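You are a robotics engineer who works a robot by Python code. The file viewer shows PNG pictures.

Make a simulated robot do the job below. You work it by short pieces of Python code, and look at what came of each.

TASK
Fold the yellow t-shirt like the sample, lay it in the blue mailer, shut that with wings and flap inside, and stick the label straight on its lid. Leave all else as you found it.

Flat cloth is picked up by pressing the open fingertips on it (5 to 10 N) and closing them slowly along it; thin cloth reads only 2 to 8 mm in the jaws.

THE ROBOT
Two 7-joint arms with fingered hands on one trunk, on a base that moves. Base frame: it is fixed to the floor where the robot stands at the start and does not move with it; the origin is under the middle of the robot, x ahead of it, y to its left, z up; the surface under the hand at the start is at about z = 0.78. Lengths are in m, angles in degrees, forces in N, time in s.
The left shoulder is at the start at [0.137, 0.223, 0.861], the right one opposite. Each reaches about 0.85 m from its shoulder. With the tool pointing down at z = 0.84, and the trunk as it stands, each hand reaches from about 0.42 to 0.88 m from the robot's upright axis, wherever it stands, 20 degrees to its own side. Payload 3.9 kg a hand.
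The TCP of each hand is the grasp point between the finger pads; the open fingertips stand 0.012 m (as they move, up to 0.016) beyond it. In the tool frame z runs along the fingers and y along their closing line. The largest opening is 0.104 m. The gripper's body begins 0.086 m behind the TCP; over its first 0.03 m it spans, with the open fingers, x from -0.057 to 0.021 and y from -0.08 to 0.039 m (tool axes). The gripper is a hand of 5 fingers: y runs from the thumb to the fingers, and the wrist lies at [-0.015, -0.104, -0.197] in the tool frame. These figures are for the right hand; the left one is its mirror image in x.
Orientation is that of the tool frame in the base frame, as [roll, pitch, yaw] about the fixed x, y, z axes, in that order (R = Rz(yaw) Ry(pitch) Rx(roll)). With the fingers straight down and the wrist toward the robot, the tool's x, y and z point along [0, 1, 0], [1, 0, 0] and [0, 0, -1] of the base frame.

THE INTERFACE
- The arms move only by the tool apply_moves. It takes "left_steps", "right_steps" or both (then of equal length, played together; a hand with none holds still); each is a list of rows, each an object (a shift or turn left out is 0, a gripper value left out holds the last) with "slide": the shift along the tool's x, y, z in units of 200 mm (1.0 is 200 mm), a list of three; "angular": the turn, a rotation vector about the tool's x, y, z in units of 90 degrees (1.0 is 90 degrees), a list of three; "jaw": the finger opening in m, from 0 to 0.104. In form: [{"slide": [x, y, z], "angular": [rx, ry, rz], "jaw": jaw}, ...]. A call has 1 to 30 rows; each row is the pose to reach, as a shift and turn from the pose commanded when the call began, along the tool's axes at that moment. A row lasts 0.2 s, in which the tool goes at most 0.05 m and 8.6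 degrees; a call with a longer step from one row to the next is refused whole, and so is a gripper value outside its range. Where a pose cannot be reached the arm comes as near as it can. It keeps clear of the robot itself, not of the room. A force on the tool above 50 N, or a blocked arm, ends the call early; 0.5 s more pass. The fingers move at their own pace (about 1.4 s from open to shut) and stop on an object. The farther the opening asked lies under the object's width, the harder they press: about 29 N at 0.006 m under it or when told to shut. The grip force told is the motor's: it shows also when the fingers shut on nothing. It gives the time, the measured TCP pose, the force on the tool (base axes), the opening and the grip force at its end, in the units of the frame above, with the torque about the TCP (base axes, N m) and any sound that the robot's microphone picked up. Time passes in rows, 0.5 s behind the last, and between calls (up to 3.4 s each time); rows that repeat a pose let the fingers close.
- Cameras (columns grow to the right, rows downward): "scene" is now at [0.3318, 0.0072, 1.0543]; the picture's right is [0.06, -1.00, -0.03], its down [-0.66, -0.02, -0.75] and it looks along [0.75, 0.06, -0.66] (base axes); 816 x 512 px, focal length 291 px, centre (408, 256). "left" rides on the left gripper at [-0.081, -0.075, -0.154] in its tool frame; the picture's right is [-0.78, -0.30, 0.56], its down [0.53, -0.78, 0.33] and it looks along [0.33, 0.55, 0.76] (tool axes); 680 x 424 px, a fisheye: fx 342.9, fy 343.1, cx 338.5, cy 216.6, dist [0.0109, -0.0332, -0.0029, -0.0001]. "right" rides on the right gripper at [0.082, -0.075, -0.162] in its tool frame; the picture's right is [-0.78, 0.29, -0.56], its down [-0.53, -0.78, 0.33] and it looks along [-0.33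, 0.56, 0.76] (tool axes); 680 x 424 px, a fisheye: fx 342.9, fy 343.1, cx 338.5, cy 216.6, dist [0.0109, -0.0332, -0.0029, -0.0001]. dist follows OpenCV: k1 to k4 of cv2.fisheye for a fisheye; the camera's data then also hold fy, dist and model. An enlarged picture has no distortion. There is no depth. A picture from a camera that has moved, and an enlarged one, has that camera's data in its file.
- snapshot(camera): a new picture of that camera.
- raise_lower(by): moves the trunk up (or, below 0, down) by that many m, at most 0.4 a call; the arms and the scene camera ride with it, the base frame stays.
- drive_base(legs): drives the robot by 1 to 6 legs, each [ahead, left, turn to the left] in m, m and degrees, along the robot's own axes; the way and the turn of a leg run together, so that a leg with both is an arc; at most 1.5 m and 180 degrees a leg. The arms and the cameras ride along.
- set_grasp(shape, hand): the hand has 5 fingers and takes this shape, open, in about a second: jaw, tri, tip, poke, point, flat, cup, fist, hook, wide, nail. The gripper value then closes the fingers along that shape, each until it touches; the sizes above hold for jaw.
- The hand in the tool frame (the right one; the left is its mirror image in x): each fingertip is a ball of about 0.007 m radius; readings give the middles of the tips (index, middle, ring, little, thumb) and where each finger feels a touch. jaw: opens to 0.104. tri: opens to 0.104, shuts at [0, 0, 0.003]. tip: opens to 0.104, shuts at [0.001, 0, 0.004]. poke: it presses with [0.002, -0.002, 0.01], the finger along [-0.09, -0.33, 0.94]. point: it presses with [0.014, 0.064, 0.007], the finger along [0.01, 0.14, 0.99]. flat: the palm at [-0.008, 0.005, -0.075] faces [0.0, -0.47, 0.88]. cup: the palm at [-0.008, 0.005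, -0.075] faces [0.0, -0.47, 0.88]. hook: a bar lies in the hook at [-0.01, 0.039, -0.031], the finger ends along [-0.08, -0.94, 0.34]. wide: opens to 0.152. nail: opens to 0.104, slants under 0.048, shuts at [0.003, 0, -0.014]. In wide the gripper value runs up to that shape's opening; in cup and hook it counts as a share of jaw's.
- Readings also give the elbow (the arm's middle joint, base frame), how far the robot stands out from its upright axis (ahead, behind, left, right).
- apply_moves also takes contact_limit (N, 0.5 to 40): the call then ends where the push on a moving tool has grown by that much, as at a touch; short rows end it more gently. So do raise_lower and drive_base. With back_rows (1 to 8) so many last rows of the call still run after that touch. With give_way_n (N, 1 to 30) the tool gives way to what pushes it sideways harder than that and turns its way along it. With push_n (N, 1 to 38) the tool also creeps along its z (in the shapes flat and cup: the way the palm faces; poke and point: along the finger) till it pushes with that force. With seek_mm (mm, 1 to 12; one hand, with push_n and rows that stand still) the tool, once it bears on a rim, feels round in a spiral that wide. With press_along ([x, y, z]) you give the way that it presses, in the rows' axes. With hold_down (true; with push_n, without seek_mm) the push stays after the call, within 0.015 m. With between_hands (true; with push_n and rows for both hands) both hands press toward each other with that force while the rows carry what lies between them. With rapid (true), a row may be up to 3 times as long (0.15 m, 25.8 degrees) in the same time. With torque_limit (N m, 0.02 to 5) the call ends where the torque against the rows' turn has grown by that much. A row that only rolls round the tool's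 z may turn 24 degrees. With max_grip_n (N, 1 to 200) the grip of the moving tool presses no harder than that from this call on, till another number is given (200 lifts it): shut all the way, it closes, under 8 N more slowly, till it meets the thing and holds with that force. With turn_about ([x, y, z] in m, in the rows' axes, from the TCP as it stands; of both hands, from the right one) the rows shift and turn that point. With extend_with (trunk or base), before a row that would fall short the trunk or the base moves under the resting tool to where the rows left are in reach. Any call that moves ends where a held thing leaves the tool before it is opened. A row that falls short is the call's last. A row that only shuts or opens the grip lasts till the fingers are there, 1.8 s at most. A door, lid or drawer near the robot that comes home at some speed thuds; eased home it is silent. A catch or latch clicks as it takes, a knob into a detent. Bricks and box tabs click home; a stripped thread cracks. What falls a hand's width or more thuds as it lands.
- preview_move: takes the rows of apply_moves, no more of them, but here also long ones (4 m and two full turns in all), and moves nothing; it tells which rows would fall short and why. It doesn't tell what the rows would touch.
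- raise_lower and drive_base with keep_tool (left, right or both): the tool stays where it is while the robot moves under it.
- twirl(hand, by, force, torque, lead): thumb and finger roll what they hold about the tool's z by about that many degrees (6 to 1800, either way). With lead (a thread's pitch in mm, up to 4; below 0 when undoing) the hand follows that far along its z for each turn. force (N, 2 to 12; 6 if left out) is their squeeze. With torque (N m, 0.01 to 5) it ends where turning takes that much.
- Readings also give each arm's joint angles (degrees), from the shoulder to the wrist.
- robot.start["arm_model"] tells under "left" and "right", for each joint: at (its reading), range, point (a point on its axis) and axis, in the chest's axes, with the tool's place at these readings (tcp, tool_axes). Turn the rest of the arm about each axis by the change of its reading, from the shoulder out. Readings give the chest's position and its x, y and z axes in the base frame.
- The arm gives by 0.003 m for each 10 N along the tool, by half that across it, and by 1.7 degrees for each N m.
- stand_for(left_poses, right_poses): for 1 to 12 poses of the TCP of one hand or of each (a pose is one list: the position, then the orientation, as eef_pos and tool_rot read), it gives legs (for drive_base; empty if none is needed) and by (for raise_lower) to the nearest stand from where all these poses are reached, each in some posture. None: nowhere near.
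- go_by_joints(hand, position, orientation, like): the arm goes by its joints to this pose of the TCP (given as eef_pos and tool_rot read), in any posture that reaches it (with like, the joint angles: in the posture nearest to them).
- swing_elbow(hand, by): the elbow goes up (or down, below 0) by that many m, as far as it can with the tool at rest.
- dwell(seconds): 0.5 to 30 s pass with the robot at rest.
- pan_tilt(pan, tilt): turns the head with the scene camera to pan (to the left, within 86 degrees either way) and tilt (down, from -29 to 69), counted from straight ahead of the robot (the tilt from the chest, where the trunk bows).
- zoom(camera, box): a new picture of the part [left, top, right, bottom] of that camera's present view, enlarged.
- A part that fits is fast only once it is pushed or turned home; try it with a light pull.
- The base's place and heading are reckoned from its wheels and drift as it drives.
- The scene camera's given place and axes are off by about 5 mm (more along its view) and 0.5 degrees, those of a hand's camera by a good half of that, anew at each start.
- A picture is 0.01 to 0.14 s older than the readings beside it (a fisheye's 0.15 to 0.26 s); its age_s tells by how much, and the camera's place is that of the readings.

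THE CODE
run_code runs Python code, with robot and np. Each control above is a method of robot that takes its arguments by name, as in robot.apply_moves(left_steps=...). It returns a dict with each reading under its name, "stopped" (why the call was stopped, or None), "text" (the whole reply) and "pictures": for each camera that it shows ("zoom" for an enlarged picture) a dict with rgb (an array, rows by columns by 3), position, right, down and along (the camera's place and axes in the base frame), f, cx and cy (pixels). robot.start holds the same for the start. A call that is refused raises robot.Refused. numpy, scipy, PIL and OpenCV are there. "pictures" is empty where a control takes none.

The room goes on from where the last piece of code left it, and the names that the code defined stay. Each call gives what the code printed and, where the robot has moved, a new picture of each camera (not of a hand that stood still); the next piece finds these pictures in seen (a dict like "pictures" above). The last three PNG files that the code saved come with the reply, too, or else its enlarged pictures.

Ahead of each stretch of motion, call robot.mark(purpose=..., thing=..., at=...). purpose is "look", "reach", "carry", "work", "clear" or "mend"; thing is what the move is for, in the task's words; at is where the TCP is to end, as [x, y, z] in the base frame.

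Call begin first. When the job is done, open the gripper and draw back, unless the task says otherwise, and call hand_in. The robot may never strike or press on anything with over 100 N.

Request:
begin()

```text
The code runs in /workdir/runs/start0.
time_s: 0.0
left_eef_pos: [0.503, 0.2808, 0.9161]
left_tool_rot: [-179.8, 0.1, 90.1]
left_contact_force: [0.0, 0.0, 0.0]
left_torque: [0.0, 0.0, 0.0]
left_finger_gap: 0.1037
left_grip_force: 0.1
left_shape: jaw
left_fingertips: [[-0.0065, 0.058, 0.0024], [0.0114, 0.0592, 0.0042], [0.0273, 0.0601, 0.0001], [0.0428, 0.0572, -0.0196], [0.0006, -0.0587, 0.0021]]
left_joint angles: [124.2, 57.9, -43.1, 115.8, 84.5, -115.3, 50.4]
left_elbow: [0.32, 0.493, 0.899]
right_eef_pos: [0.5458, -0.126, 0.9978]
right_tool_rot: [-180.0, 0.1, 90.1]
right_contact_force: [0.0, 0.0, 0.0]
right_torque: [0.0, 0.0, 0.0]
right_finger_gap: 0.1036
right_grip_force: 0.1
right_shape: jaw
right_fingertips: [[0.0056, 0.0584, 0.0024], [-0.011, 0.0583, 0.0034], [-0.0284, 0.0589, 0.0001], [-0.0428, 0.0571, -0.0194], [0.0, -0.0592, 0.0022]]
right_joint angles: [144.2, 29.9, -60.1, 94.5, -97.4, 115.3, -119.4]
right_elbow: [0.393, -0.371, 1.004]
trunk travel left (down, up): [-0.025, 0.366]
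robot x, y, heading: [-0.0037, 0.0002, -0.2]
stands out: [0.62, 0.46, 0.57, 0.45]
chest position: [0.1049, 0.0007, 0.8786]
chest axes: [[0.8894, -0.0004, -0.4571], [0.0, 1.0, -0.0008], [0.4571, 0.0007, 0.8894]]
head pan, tilt: [3.6, 14.2]
at 0 s; pictures: scene, right, left
```

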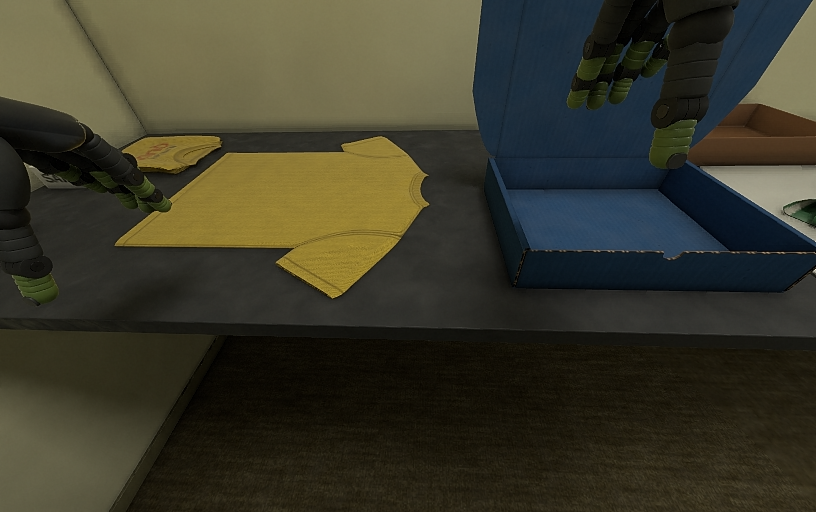

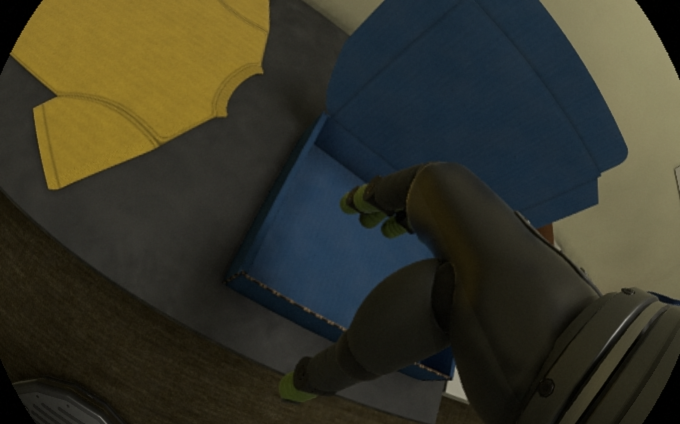

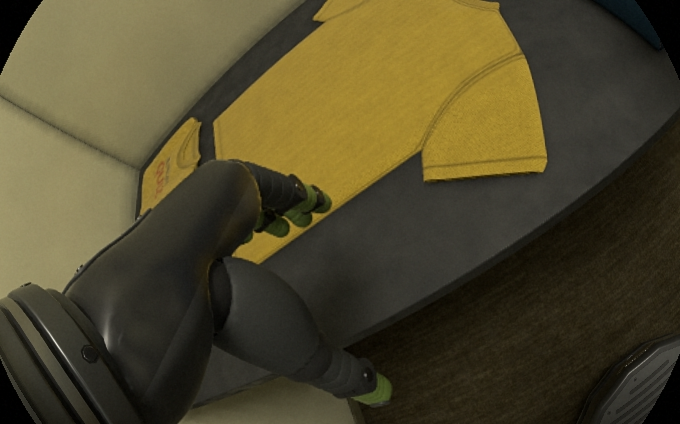

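```python
import json
print(robot.start.keys())
print(robot.start['text'][:200])
print(json.dumps(robot.start['arm_model'], default=str))
from PIL import Image
def save(p,name):
    Image.fromarray(np.asarray(p['rgb']).astype(np.uint8)).save(name)
r=robot.zoom(camera='scene', box=[20,110,260,260]); print(r['pictures'].keys()); save(r['pictures']['zoom'],'z1.png')
r=robot.zoom(camera='scene', box=[100,100,460,326]); save(r['pictures']['zoom'],'z2.png')
r=robot.zoom(camera='scene', box=[440,70,816,306]); save(r['pictures']['zoom'],'z3.png')
print({k:v for k,v in r['pictures']['zoom'].items() if k!='rgb'}, r['pictures']['zoom']['rgb'].shape)
```

```text
dict_keys(['stopped', 'text', 'time_s', 'left_eef_pos', 'left_tool_rot', 'left_contact_force', 'left_torque', 'left_finger_gap', 'left_grip_force', 'left_shape', 'left_fingertips', 'left_joint angles', 'left_elbow', 'right_eef_pos', 'right_tool_rot', 'right_contact_force', 'right_torque', 'right_finger_gap', 'right_grip_force', 'right_shape', 'right_fingertips', 'right_joint angles', 'right_elbow', 'trunk travel left (down, up)', 'robot x, y, heading', 'stands out', 'chest position', 'chest axes', 'head pan, tilt', 'pictures', 'arm_model'])
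time_s: 0.0
left_eef_pos: [0.503, 0.2808, 0.9161]
left_tool_rot: [-179.8, 0.1, 90.1]
left_contact_force: [0.0, 0.0, 0.0]
left_torque: [0.0, 0.0, 0.0]
left_finger_gap: 0.1037
left_grip_force: 0.1
left_
{"left": {"at": [124.25, 57.9, -43.07, 115.77, 84.53, -115.28, 50.37], "range": [[-66.0, 170.0], [-23.0, 147.0], [-147.0, 147.0], [2.0, 144.0], [-164.0, 164.0], [-115.0, 115.0], [-172.0, 172.0]], "point": [[0.0365, 0.1529, -0.0004], [0.0365, 0.2224, -0.0003], [0.0795, 0.3056, 0.0293], [0.1812, 0.4926, 0.117], [0.1767, 0.4374, 0.1988], [0.1493, 0.2943, 0.344], [0.1989, 0.2943, 0.32]], "axis": [[0.0004, -1.0, -0.0007], [-0.566, -0.0008, 0.8244], [-0.4378, -0.847, -0.3014], [0.8968, -0.3878, -0.213], [0.1331, 0.6957, -0.7059], [-0.3345, -0.639, -0.6927], [-0.9004, -0.0002, 0.435]], "slides": [false, false, false, false, false, false, false], "tcp": [0.3324, 0.2793, 0.2163], "tool_axes": [[-0.0008, 1.0, -0.0012], [0.8893, 0.0013, 0.4573], [0.4573, -0.0007, -0.8893]]}, "right": {"at": [144.23, 29.92, -60.05, 94.53, -97.37, 115.29, -119.39], "range": [[-66.0, 170.0], [-23.0, 147.0], [-147.0, 147.0], [2.0, 144.0], [-164.0, 164.0], [-115.0, 115.0], [-172.0, 172.0]], "point": [[0.0366, -0.1542, -0.0006], [0.0366, -0.2237, -0.0006], [0.0862, -0.2728, 0.0686], [0.1986, -0.3722, 0.2431], [0.1896, -0.3048, 0.3148], [0.1497, -0.1428, 0.435], [0.1993, -0.1428, 0.4112]], "axis": [[0.0004, -1.0, -0.0007], [0.8136, 0.0007, -0.5814], [0.5041, -0.4991, 0.7048], [-0.8496, -0.4332, 0.3009], [-0.1944, 0.7875, 0.5848], [-0.3772, 0.4903, -0.7857], [0.9018, 0.0012, -0.4322]], "slides": [false, false, false, false, false, false, false], "tcp": [0.3331, -0.1276, 0.3079], "tool_axes": [[-0.0013, 1.0, 0.0001], [0.8879, 0.0011, 0.4601], [0.4601, 0.0007, -0.8879]]}}
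dict_keys(['zoom'])
{'position': array([0.3318, 0.0072, 1.0543]), 'right': array([ 0.0554, -0.9981, -0.0277]), 'down': array([-0.6609, -0.0159, -0.7503]), 'along': array([ 0.7484,  0.0599, -0.6605]), 'f': 631.5, 'cx': -69.2, 'cy': 403.5, 'age_s': 0.027} (512, 816, 3)
at 0 s; pictures: z1.png, z2.png, z3.png
```

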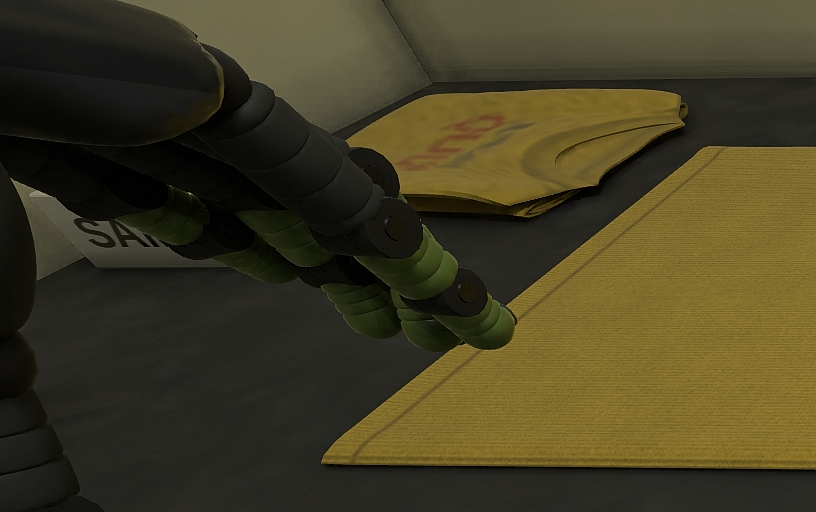

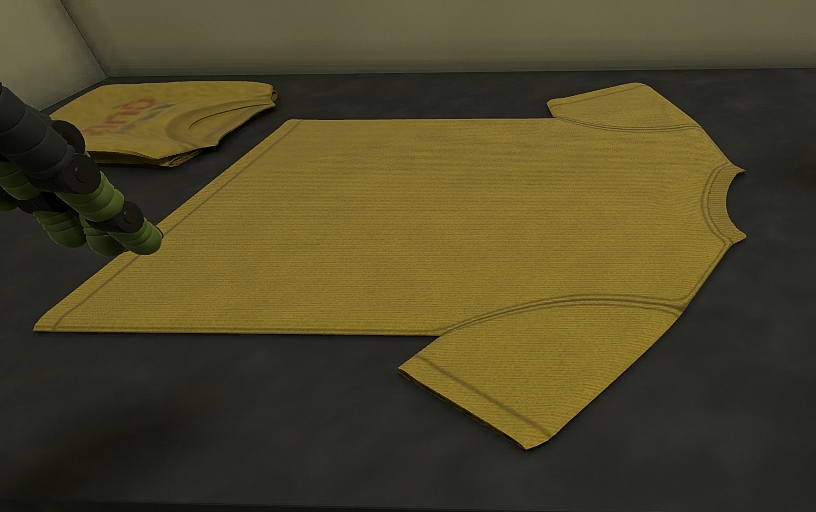

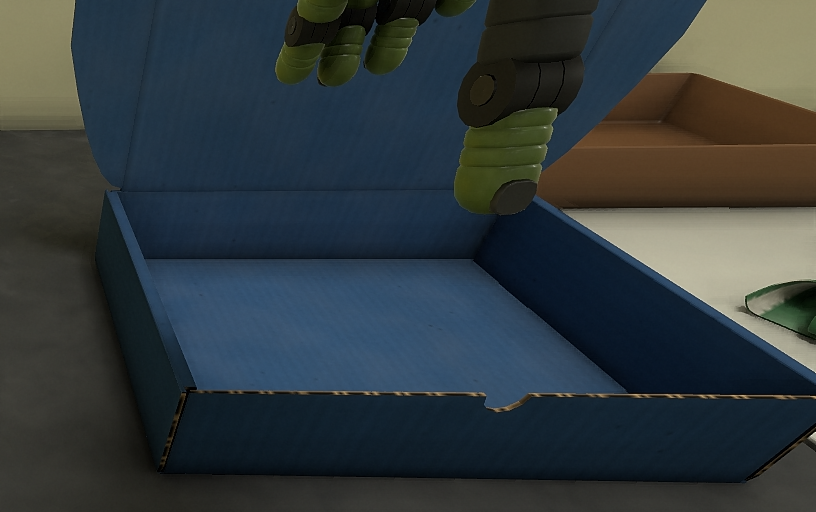

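```python
S0={k:v for k,v in robot.start['pictures'].items()}
robot.mark(purpose='look', thing='label and mailer', at=[0.546,-0.126,0.998])
r=robot.pan_tilt(pan=-40, tilt=5)
print(r['text'])
```

```text
time_s: 1.5
left_eef_pos: [0.5031, 0.2804, 0.9157]
left_tool_rot: [-179.7, 0.2, 90.1]
left_contact_force: [0.2, 0.1, -0.1]
left_torque: [-0.01, 0.01, -0.01]
left_finger_gap: 0.1037
left_grip_force: 0.0
left_shape: jaw
left_fingertips: [[-0.0065, 0.058, 0.0024], [0.0114, 0.0592, 0.0042], [0.0273, 0.0601, 0.0001], [0.0428, 0.0572, -0.0196], [0.0006, -0.0587, 0.0021]]
left_joint angles: [124.2, 57.9, -43.1, 115.8, 84.5, -115.3, 50.4]
left_elbow: [0.32, 0.493, 0.899]
right_eef_pos: [0.5458, -0.1261, 0.9977]
right_tool_rot: [-179.9, 0.1, 90.1]
right_contact_force: [0.1, -0.1, -0.1]
right_torque: [0.02, 0.01, 0.01]
right_finger_gap: 0.1036
right_grip_force: 0.0
right_shape: jaw
right_fingertips: [[0.0056, 0.0584, 0.0024], [-0.011, 0.0583, 0.0034], [-0.0284, 0.0589, 0.0001], [-0.0428, 0.0571, -0.0194], [0.0, -0.0592, 0.0022]]
right_joint angles: [144.2, 29.9, -60.1, 94.5, -97.4, 115.3, -119.4]
right_elbow: [0.393, -0.371, 1.004]
trunk travel left (down, up): [-0.025, 0.366]
robot x, y, heading: [-0.0037, 0.0002, -0.2]
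stands out: [0.62, 0.46, 0.57, 0.45]
chest position: [0.1049, 0.0007, 0.8786]
chest axes: [[0.8894, -0.0003, -0.4571], [0.0, 1.0, -0.0008], [0.4571, 0.0007, 0.8894]]
head pan, tilt: [-40.0, 4.9]
at 2 s; pictures: scene
```

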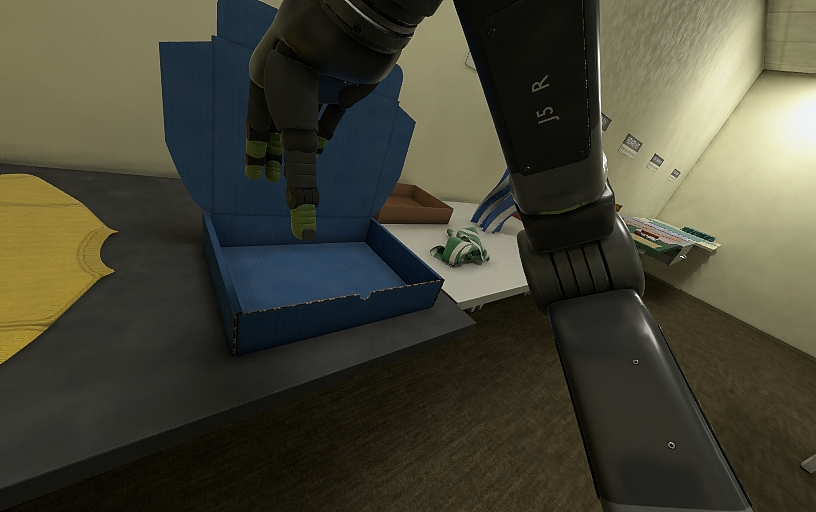

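```python
S1=dict(seen)
r=robot.zoom(camera='scene', box=[130,0,530,370]); save(r['pictures']['zoom'],'z1.png'); Zbox=r['pictures']['zoom']
r=robot.zoom(camera='scene', box=[380,150,740,330]); save(r['pictures']['zoom'],'z2.png')
robot.mark(purpose='look', thing='sample and label', at=[0.503,0.281,0.916])
r=robot.pan_tilt(pan=40, tilt=10)
print(r['text'][-200:])
```

```text
-0.2]
stands out: [0.62, 0.46, 0.57, 0.45]
chest position: [0.1049, 0.0007, 0.8786]
chest axes: [[0.8894, -0.0004, -0.4571], [0.0, 1.0, -0.0008], [0.4571, 0.0007, 0.8894]]
head pan, tilt: [39.9, 10.0]
at 3 s; pictures: scene, z1.png, z2.png
```

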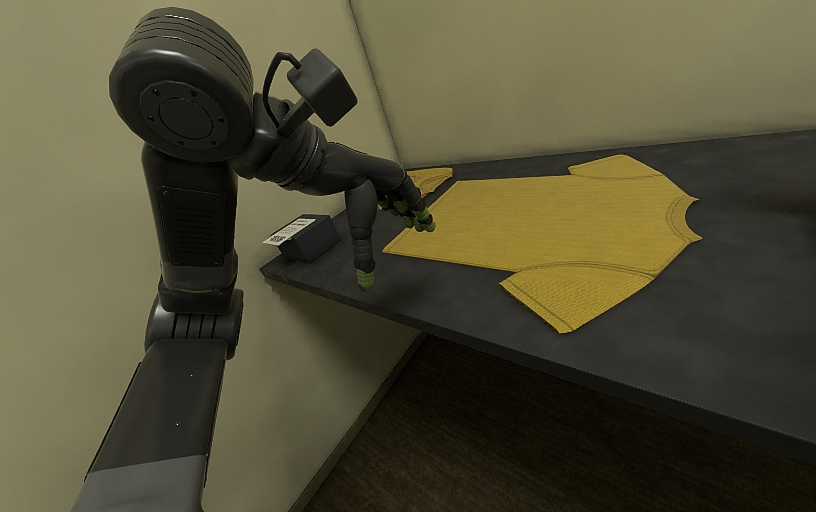

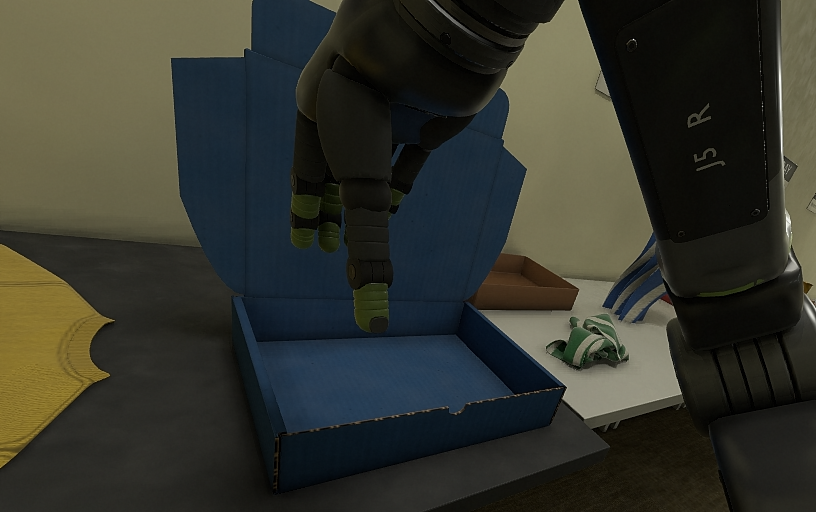

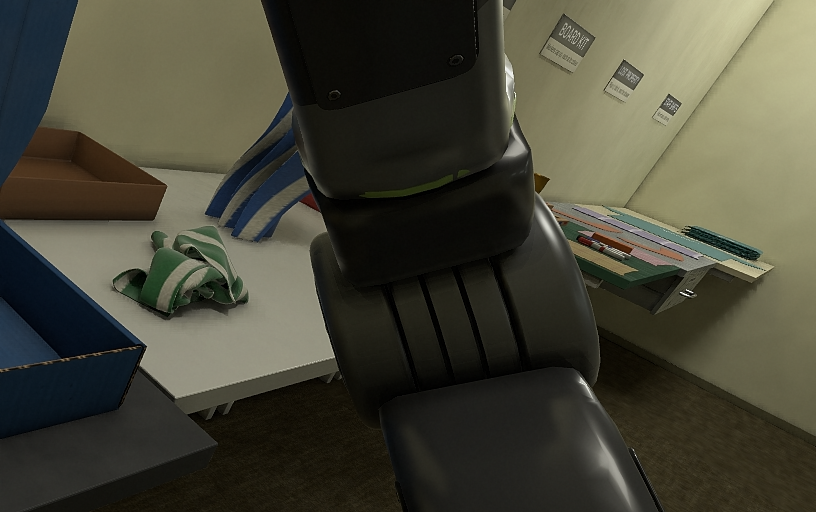

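```python
S2=dict(seen)
r=robot.zoom(camera='scene', box=[240,190,376,275]); save(r['pictures']['zoom'],'z1.png'); Zlab=r['pictures']['zoom']
r=robot.zoom(camera='left', box=[100,100,300,260]); save(r['pictures']['zoom'],'z2.png'); Zs=r['pictures']['zoom']
print({k:v for k,v in Zs.items() if k!='rgb'})
print({k:v for k,v in S0['left'].items() if k!='rgb'})
import cv2
def ray(p,u,v):
    f=p['f']; fy=p.get('fy',f)
    x=(u-p['cx'])/f; y=(v-p['cy'])/fy
    if p.get('dist') is not None and 'fish' in str(p.get('model','')):
        pts=cv2.fisheye.undistortPoints(np.array([[[x,y]]],float),np.eye(3),np.array(p['dist'],float))
        x,y=pts[0,0]
    d=np.array(p['right'])*x+np.array(p['down'])*y+np.array(p['along'])
    return np.array(p['position']),d/np.linalg.norm(d)
def hit(p,u,v,z):
    o,d=ray(p,u,v); return o+d*(z-o[2])/d[2]
def proj(p,P):
    P=np.asarray(P,float); q=P-np.array(p['position'])
    X=q@np.array(p['right']);Y=q@np.array(p['down']);Z=q@np.array(p['along'])
    f=p['f']; fy=p.get('fy',f)
    if p.get('dist') is not None and 'fish' in str(p.get('model','')):
        rr=np.hypot(X,Y); th=np.arctan2(rr,Z); k=p['dist']
        td=th*(1+k[0]*th**2+k[1]*th**4+k[2]*th**6+k[3]*th**8)
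        s=td/np.maximum(rr,1e-9)
        return np.stack([p['cx']+f*X*s,p['cy']+fy*Y*s],-1)
    Z=np.where(Z>1e-3,Z,1e-3)
    return np.stack([p['cx']+f*X/Z,p['cy']+fy*Y/Z],-1)
def tri(obs):
    A=np.zeros((3,3));b=np.zeros(3);L=[]
    for p,u,v in obs:
        o,d=ray(p,u,v);M=np.eye(3)-np.outer(d,d);A+=M;b+=M@o;L.append((o,M))
    X=np.linalg.solve(A,b)
    return X,[float(np.linalg.norm(M@(X-o))) for o,M in L]
def topdown(p,x0,x1,y0,y1,z,res=0.001,grid=0.05,gain=1.3):
    xs=np.arange(x1,x0,-res); ys=np.arange(y1,y0,-res)
    X,Y=np.meshgrid(xs,ys,indexing='ij')
    uv=proj(p,np.stack([X,Y,np.full_like(X,z)],-1)).astype(np.float32)
    im=cv2.remap(np.asarray(p['rgb']).astype(np.uint8),uv[...,0],uv[...,1],cv2.INTER_CUBIC)
    im=np.clip(im.astype(float)*gain,0,255).astype(np.uint8).copy()
    if grid:
        ov=im.copy()
        for gx in np.arange(np.ceil(x0/grid)*grid,x1,grid):
            rr=int(round((x1-gx)/res)); cv2.line(ov,(0,rr),(im.shape[1],rr),(255,255,255),1)
        for gy in np.arange(np.ceil(y0/grid)*grid,y1,grid):
            c=int(round((y1-gy)/res)); cv2.line(ov,(c,0),(c,im.shape[0]),(255,255,255),1)
        im=cv2.addWeighted(im,0.75,ov,0.25,0)
        for gx in np.arange(np.ceil(x0/grid)*grid,x1,grid):
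            rr=int(round((x1-gx)/res)); cv2.putText(im,'%.2f'%gx,(0,rr-2),0,0.35,(0,255,255),1)
        for gy in np.arange(np.ceil(y0/grid)*grid,y1,grid):
            c=int(round((y1-gy)/res)); cv2.putText(im,'%.2f'%gy,(c+2,10),0,0.35,(0,255,255),1)
    return im
np.set_printoptions(precision=4,suppress=True)
Image.fromarray(topdown(S0['scene'],0.4,1.1,-0.5,0.8,0.78,res=0.001)).save('z3.png')
# table height by triangulation of shirt corners
print(tri([(S0['scene'],333,298),(S0['left'],546,171),(S0['right'],51,190)]))
print(tri([(S0['scene'],276,263),(S0['left'],424,182),(S0['right'],34,108)]))
print(tri([(S0['scene'],429,205),(S0['right'],227,116)]))
print(tri([(S0['scene'],429,176),(S0['right'],263,72)]))
```

```text
{'position': array([0.4293, 0.199 , 1.0709]), 'right': array([-0.2991, -0.7781, -0.5523]), 'down': array([-0.7797,  0.5331, -0.3286]), 'along': array([ 0.55  ,  0.3324, -0.7662]), 'f': 878.8, 'cx': 779.2, 'cy': 462.8, 'age_s': 0.209}
{'position': array([0.429 , 0.1992, 1.0711]), 'right': array([-0.2986, -0.7777, -0.5532]), 'down': array([-0.7793,  0.5333, -0.329 ]), 'along': array([ 0.5508,  0.3329, -0.7653]), 'f': 342.9, 'cx': 338.5, 'cy': 216.6, 'fy': 343.1, 'dist': array([ 0.0109, -0.0332, -0.0029, -0.0001]), 'model': 'fisheye', 'age_s': 0.218}
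(array([0.5524, 0.1209, 0.7857]), [0.004989263465195718, 0.004118777180439641, 0.0011954741012684795])
(array([0.617 , 0.2228, 0.782 ]), [0.007383427231938476, 0.004497645912427822, 0.003962569923587384])
(array([0.7791, 0.0023, 0.7806]), [0.00012969646352948907, 0.0001296964635294768])
(array([0.9011, 0.0038, 0.7767]), [0.001382924907138955, 0.0013829249071389742])
at 3 s; pictures: z1.png, z2.png, z3.png
```

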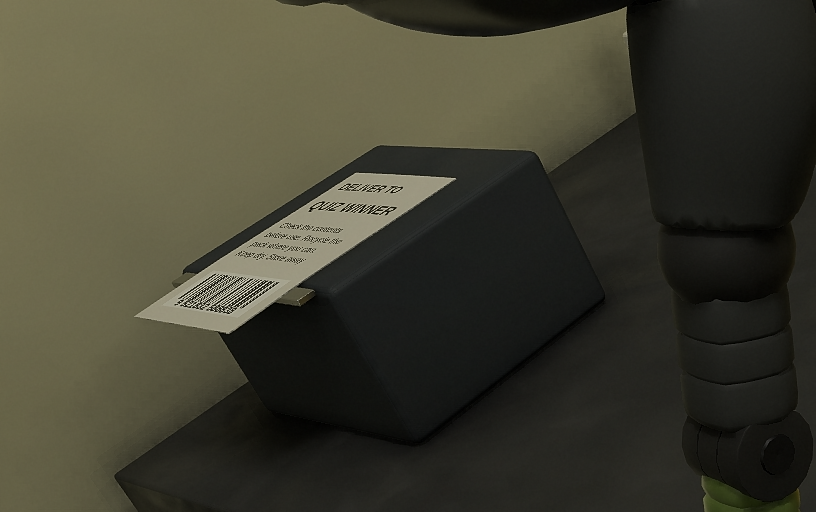

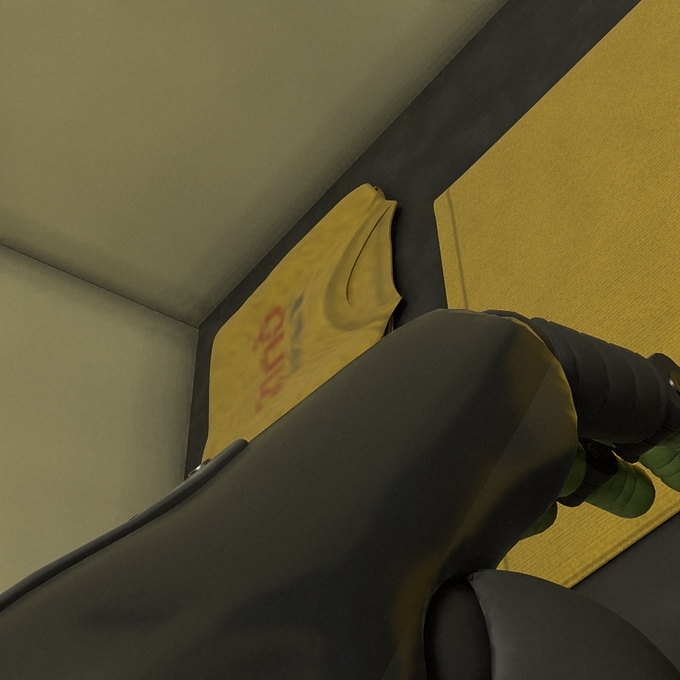

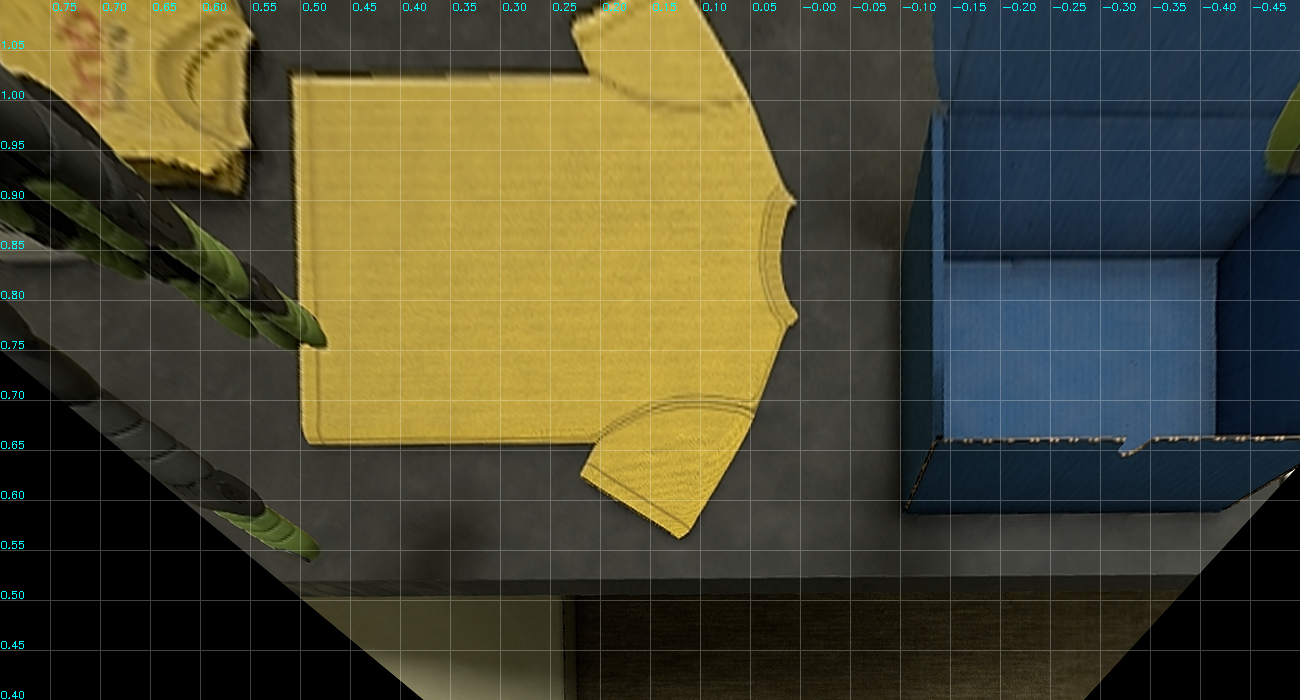

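```python
Image.fromarray(topdown(Zs,0.8,1.25,0.45,0.9,0.795,res=0.0006)).save('z1.png')
Image.fromarray(topdown(S0['scene'],0.8,1.25,0.45,0.9,0.795,res=0.0006)).save('z2.png')
Image.fromarray(topdown(S2['scene'],0.45,1.25,-0.1,0.9,0.782,res=0.001)).save('z3.png')
```

```text
at 3 s; pictures: z1.png, z2.png, z3.png
```

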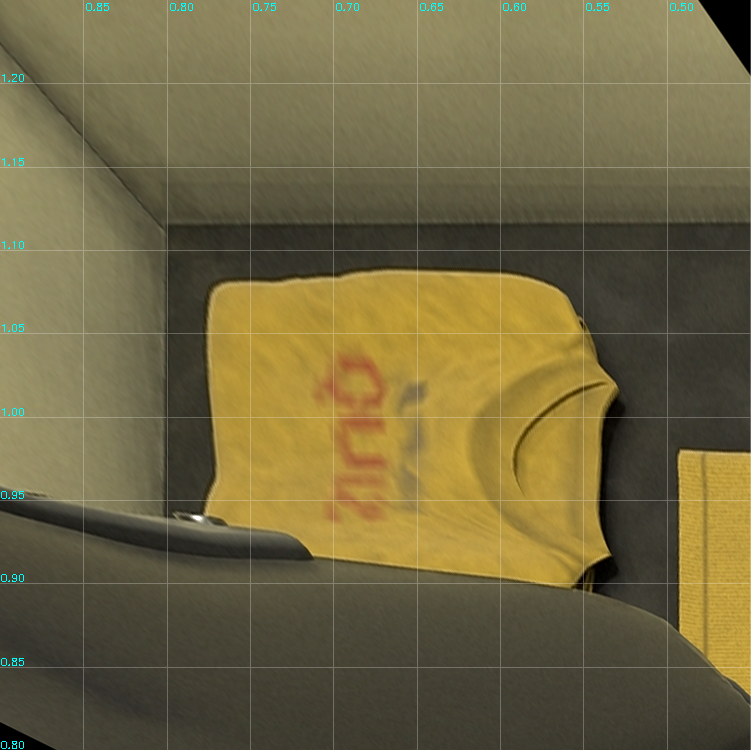

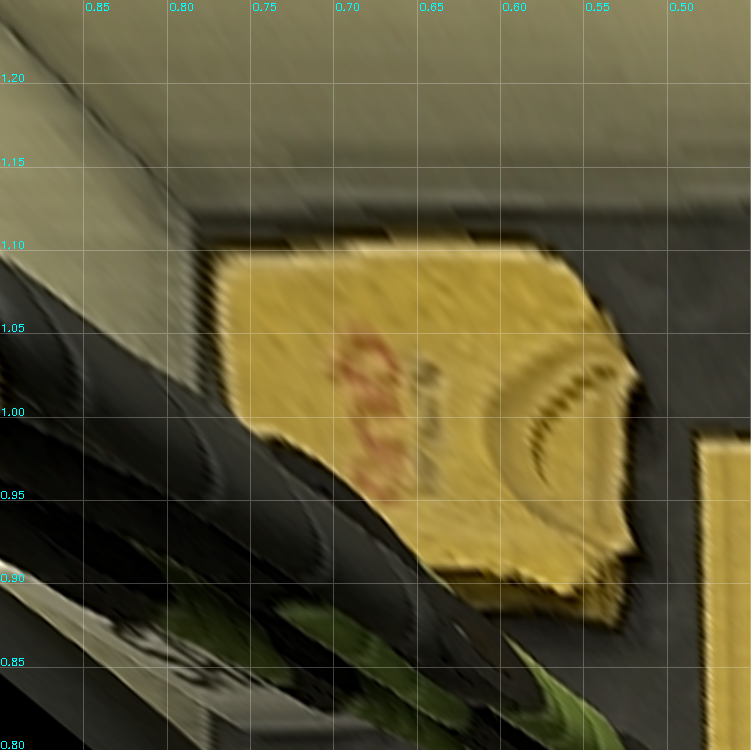

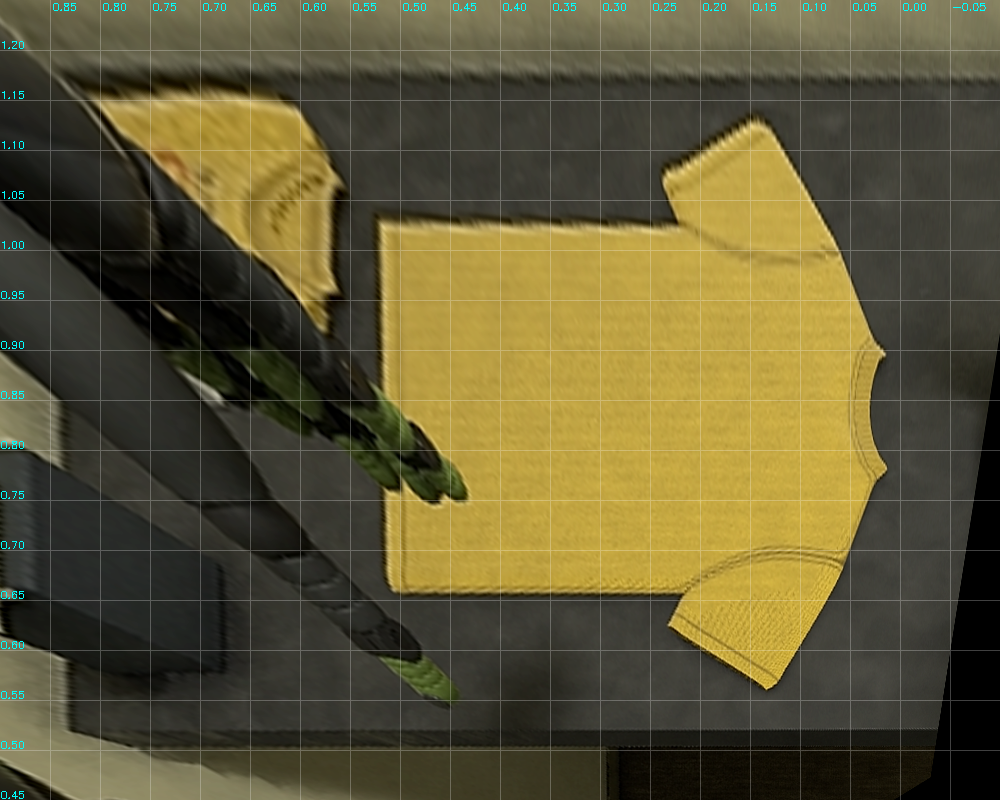

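```python
from scipy.spatial.transform import Rotation as Rot, Slerp
from scipy.optimize import least_squares
AM=robot.start['arm_model']
ST={}
def upd(r):
    for k,v in r.items():
        if k not in('pictures','text','arm_model'): ST[k]=v
    return r
upd(robot.start)
def rpy2R(a): return Rot.from_euler('xyz',a,degrees=True).as_matrix()
def R2rpy(R): return Rot.from_matrix(R).as_euler('xyz',degrees=True)
R0=rpy2R([180,0,90])
def Rx(a): return Rot.from_euler('x',a,degrees=True).as_matrix()
def Ry(a): return Rot.from_euler('y',a,degrees=True).as_matrix()
def Rz(a): return Rot.from_euler('z',a,degrees=True).as_matrix()
def rod(a,t):
    K=np.array([[0,-a[2],a[1]],[a[2],0,-a[0]],[-a[1],a[0],0]]);return np.eye(3)+np.sin(t)*K+(1-np.cos(t))*K@K
def fk(hand,q,chest=None):
    m=AM[hand]
    if chest is None: chest=(np.array(ST['chest position']),np.array(ST['chest axes']).T)
    R=chest[1].copy(); t=chest[0].copy(); pts=[]
    for i in range(7):
        p=np.array(m['point'][i]); a=np.array(m['axis'][i]); a=a/np.linalg.norm(a)
        pts.append(R@p+t)
        Ri=rod(a,np.radians(q[i]-m['at'][i]))
        t=t+R@(p-Ri@p); R=R@Ri
    return R@np.array(m['tcp'])+t, R@np.array(m['tool_axes']).T, np.array(pts)
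for h in('left','right'):
    p,R,pts=fk(h,ST[h+'_joint angles']); print(p,R2rpy(R)); print(pts)
def P(p,R=R0): return list(map(float,p))+list(map(float,R2rpy(R)))
print(robot.stand_for(left_poses=[P([0.68,0.48,0.79]),P([0.82,0.48,0.8])],right_poses=[P([0.6,0.14,0.79]),P([0.89,0.14,0.8])])['text'])
print(robot.stand_for(left_poses=[P([1.0,0.48,0.79]),P([0.86,0.48,0.8])],right_poses=[P([1.08,0.14,0.79]),P([0.8,0.14,0.8])])['text'])
print(robot.stand_for(left_poses=[P([1.0,0.48,0.79]),P([0.68,0.48,0.8])],right_poses=[P([1.08,0.14,0.79]),P([0.6,0.14,0.8])])['text'])
r=robot.preview_move(left_steps=[{'slide':[1.0,0.9,0.6]}]); print(r)
```

```text
[0.4995 0.2801 0.9183] [-179.9571    0.0489   90.1103]
[[0.1372 0.1536 0.8614]
 [0.1372 0.2231 0.8615]
 [0.189  0.3063 0.868 ]
 [0.3196 0.4933 0.8993]
 [0.353  0.4381 0.9741]
 [0.3952 0.295  1.1157]
 [0.4283 0.295  1.0716]]
[ 0.5422 -0.1268  0.9999] [179.8571   0.0514  90.0251]
[[ 0.1372 -0.1535  0.8615]
 [ 0.1372 -0.223   0.8615]
 [ 0.213  -0.2721  0.9004]
 [ 0.3928 -0.3713  1.0042]
 [ 0.4177 -0.3038  1.072 ]
 [ 0.4373 -0.1417  1.1969]
 [ 0.4705 -0.1418  1.153 ]]
legs: [[0.225, 0.15, 0.0]]
by: 0.0
legs: [[0.45, 0.15, 0.0]]
by: 0.1
legs: [[0.525, 0.3, 0.0], [0.0, 0.0, 15.0]]
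by: 0.3
{'stopped': None, 'text': 'every row is in reach\nleft fingertips at the last pose, as now bent (base frame): [[0.739, 0.474, 0.794], [0.74, 0.491, 0.793], [0.741, 0.508, 0.796], [0.738, 0.523, 0.815], [0.622, 0.48, 0.795]]', 'every row is in reach': '', 'left fingertips at the last pose, as now bent (base frame)': [[0.739, 0.474, 0.794], [0.74, 0.491, 0.793], [0.741, 0.508, 0.796], [0.738, 0.523, 0.815], [0.622, 0.48, 0.795]], 'pictures': {}}
at 3 s; pictures: scene
```

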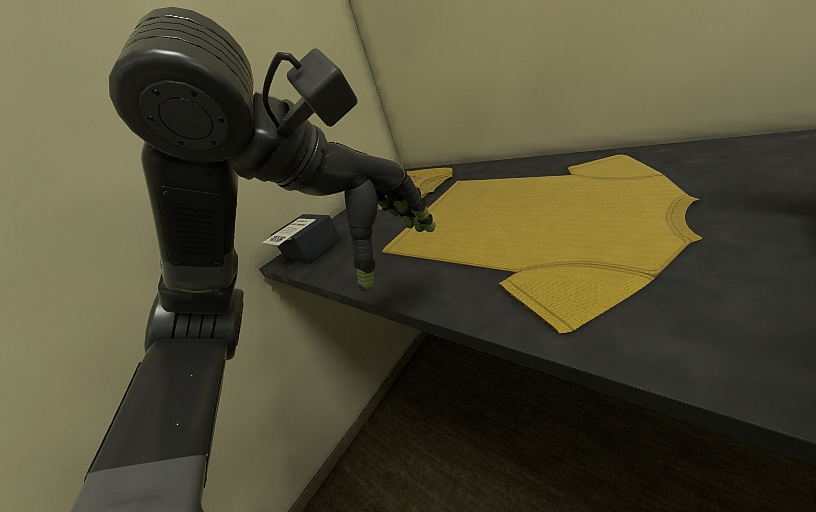

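```python
def fk0(hand,q):
    return fk(hand,q,(np.zeros(3),np.eye(3)))
def geom(hand):
    m=AM[hand]; pts=np.array(m['point']); ax=np.array(m['axis']); 
    return pts,ax
def ik(hand,p,R,q0,chest=None,w=1e-3,elb=None):
    m=AM[hand]; lo=np.array(m['range'])[:,0]; hi=np.array(m['range'])[:,1]
    q0=np.clip(np.array(q0,float),lo+0.1,hi-0.1)
    def f(q):
        pp,RR,pts=fk(hand,q,chest)
        e=[(pp-p)*10,Rot.from_matrix(RR@R.T).as_rotvec()*2,w*np.radians(q-q0)*10]
        if elb is not None: e.append(0.05*(pts[3]-elb))
        return np.concatenate(e)
    s=least_squares(f,q0,bounds=(lo,hi),max_nfev=60)
    pp,RR,pts=fk(hand,s.x,chest)
    return s.x,np.linalg.norm(pp-p),np.degrees(np.linalg.norm(Rot.from_matrix(RR@R.T).as_rotvec())),pts
# analytic swivel scan: S, W spherical; elbow circle; J6 bend angle
def scan(hand,S,p,R,n=72):
    sg=1 if hand=='left' else -1
    W=p+R@np.array([0.015*sg,-0.104,-0.197])
    a7=R@np.array([0,0.602,0.798])
    L1,L2=0.328,0.303
    d=np.linalg.norm(W-S)
    if d>0.615 or d<0.25: return None,d
    u=(W-S)/d; a=(L1**2-L2**2+d*d)/(2*d); h=np.sqrt(max(L1**2-a*a,0))
    e1=np.cross([0,0,1],u); e1/=np.linalg.norm(e1); e2=np.cross(u,e1)
    out=[]
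    for t in np.linspace(-90,90,n):
        E=S+a*u+h*(sg*np.cos(np.radians(t))*e1+np.sin(np.radians(t))*e2)
        f=(W-E)/L2; b=np.degrees(np.arccos(f@a7))
        if b<113: out.append((t,b,E))
    return out,d
for sz in(0.86,0.96,1.06,1.16):
    print('shoulder z',sz)
    for dx in (0.25,0.3,0.35,0.4,0.5,0.6,0.65,0.7,0.73):
        o,d=scan('left',np.array([0,0.223,sz]),np.array([dx,0.30,0.79]),R0)
        if o: print('  ',dx,'d=%.2f'%d,'swivel from %.0f'%o[0][0],'elbow',o[0][2], 'bend at 0: ',[round(x[1]) for x in o if abs(x[0])<2][:1])
        else: print('  ',dx,'none d=%.2f'%d)
```

```text
shoulder z 0.86
   0.25 none d=0.21
   0.3 d=0.25 swivel from -39 elbow [0.1114 0.5215 0.7821] bend at 0:  [76]
   0.35 d=0.29 swivel from -42 elbow [0.1488 0.5004 0.7679] bend at 0:  [76]
   0.4 d=0.33 swivel from -44 elbow [0.1797 0.4785 0.7599] bend at 0:  [76]
   0.5 d=0.43 swivel from -62 elbow [0.2503 0.3927 0.733 ] bend at 0:  [73]
   0.6 d=0.52 swivel from -90 elbow [0.3053 0.2796 0.7542] bend at 0:  [69]
   0.65 d=0.57 swivel from -90 elbow [0.3166 0.2763 0.7929] bend at 0:  [67]
   0.7 none d=0.62
   0.73 none d=0.65
shoulder z 0.96
   0.25 none d=0.17
   0.3 none d=0.22
   0.35 d=0.26 swivel from -55 elbow [0.1151 0.4429 0.7455] bend at 0:  [70]
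   0.4 d=0.31 swivel from -62 elbow [0.1542 0.4049 0.7348] bend at 0:  [69]
   0.5 d=0.41 swivel from -90 elbow [0.2323 0.277  0.7349] bend at 0:  [65]
   0.6 d=0.51 swivel from -90 elbow [0.2733 0.2737 0.7858] bend at 0:  [61]
   0.65 d=0.55 swivel from -90 elbow [0.2942 0.2726 0.8238] bend at 0:  [59]
   0.7 d=0.60 swivel from -90 elbow [0.315  0.2716 0.8824] bend at 0:  [56]
   0.73 none d=0.63
shoulder z 1.06
   0.25 none d=0.19
   0.3 none d=0.23
   0.35 d=0.27 swivel from -90 elbow [0.078  0.2522 0.7428] bend at 0:  [63]
   0.4 d=0.32 swivel from -90 elbow [0.1116 0.2577 0.7535] bend at 0:  [62]
   0.5 d=0.41 swivel from -90 elbow [0.1753 0.2637 0.7858] bend at 0:  [57]
   0.6 d=0.51 swivel from -90 elbow [0.2369 0.2669 0.8374] bend at 0:  [52]
   0.65 d=0.56 swivel from -90 elbow [0.2679 0.2681 0.8762] bend at 0:  [50]
   0.7 d=0.61 swivel from -90 elbow [0.3006 0.2694 0.9373] bend at 0:  [47]
   0.73 none d=0.64
shoulder z 1.16
   0.25 none d=0.24
   0.3 d=0.28 swivel from -90 elbow [-0.0414  0.2036  0.8352] bend at 0:  [55]
   0.35 d=0.31 swivel from -90 elbow [0.0021 0.2238 0.832 ] bend at 0:  [55]
   0.4 d=0.35 swivel from -90 elbow [0.0454 0.2371 0.8355] bend at 0:  [53]
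   0.5 d=0.44 swivel from -90 elbow [0.1282 0.2528 0.8596] bend at 0:  [48]
   0.6 d=0.53 swivel from -90 elbow [0.208  0.2616 0.9094] bend at 0:  [43]
   0.65 d=0.58 swivel from -90 elbow [0.2493 0.265  0.9511] bend at 0:  [40]
   0.7 none d=0.63
   0.73 none d=0.66
at 3 s; pictures: none, as the robot has not moved
```

```python
def brief(r,hands=('left','right')):
    upd(r)
    print('t',r.get('time_s'),'stopped:',r.get('stopped'))
    for h in hands:
        print(' ',h,r[h+'_eef_pos'],r[h+'_tool_rot'],'F',r[h+'_contact_force'],'gap',r[h+'_finger_gap'],'grip',r[h+'_grip_force'],'elb',r[h+'_elbow'],'q',r[h+'_joint angles'])
    known=('time_s','left_','right_','trunk travel','robot x','stands out','chest ','head pan')
    for l in r['text'].split('\n'):
        if not l.startswith(known) or 'touch' in l or 'mean' in l: print('  *',l)
def body():
    print({k:ST[k] for k in('robot x, y, heading','chest position','chest axes','trunk travel left (down, up)','stands out','head pan, tilt')})
robot.mark(purpose='reach', thing='yellow t-shirt', at=[0.68,0.485,0.79])
r=robot.raise_lower(by=0.18, keep_tool='both'); brief(r); body()
r=robot.pan_tilt(pan=8, tilt=25); upd(r)
```

```text
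t 6.7 stopped: None
  left [0.5025, 0.2812, 0.9148] [-179.6, 0.1, 90.1] F [-0.1, 0.0, -0.1] gap 0.1037 grip 0.0 elb [0.197, 0.512, 1.047] q [80.5, 65.0, -63.8, 117.8, 60.6, -79.3, 50.6]
  right [0.5455, -0.1264, 0.9958] [-179.8, 0.1, 90.0] F [-0.3, 0.0, 0.1] gap 0.1036 grip 0.1 elb [0.315, -0.408, 1.119] q [104.1, 37.6, -78.3, 104.6, -114.6, 88.9, -115.3]
{'robot x, y, heading': [-0.0037, 0.0002, -0.2], 'chest position': [0.0082, 0.0008, 1.0872], 'chest axes': [[0.9918, -0.0001, -0.1276], [0.0, 1.0, -0.0007], [0.1276, 0.0007, 0.9918]], 'trunk travel left (down, up)': [-0.205, 0.186], 'stands out': [0.62, 0.41, 0.59, 0.48], 'head pan, tilt': [39.9, 10.0]}
at 8 s; pictures: scene
```

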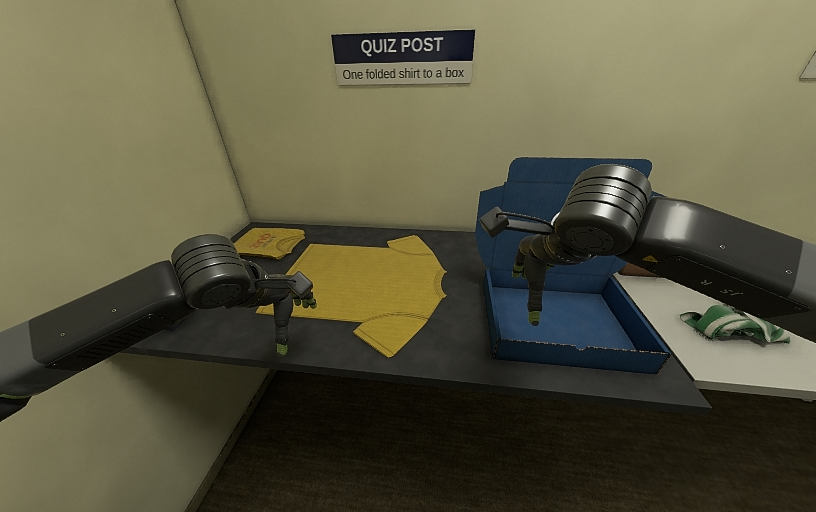

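```python
S3=dict(seen)
print({k:v for k,v in S3['scene'].items() if k!='rgb'})
r=robot.zoom(camera='scene', box=[200,205,336,290]); Zs2=r['pictures']['zoom']; save(Zs2,'z1.png')
r=robot.zoom(camera='scene', box=[215,210,470,370]); Zsh=r['pictures']['zoom']
Image.fromarray(topdown(Zsh,0.5,1.2,-0.05,0.85,0.783,res=0.0008)).save('z2.png')
r=robot.zoom(camera='scene', box=[400,145,770,380]); Zb2=r['pictures']['zoom']; save(Zb2,'z3.png')
```

```text
{'position': array([0.1576, 0.0148, 1.3107]), 'right': array([ 0.1371, -0.9904, -0.0169]), 'down': array([-0.5313, -0.0591, -0.8451]), 'along': array([ 0.836 ,  0.1248, -0.5343]), 'f': 291.1, 'cx': 408.0, 'cy': 256.0, 'age_s': 0.026}
at 8 s; pictures: z1.png, z2.png, z3.png
```

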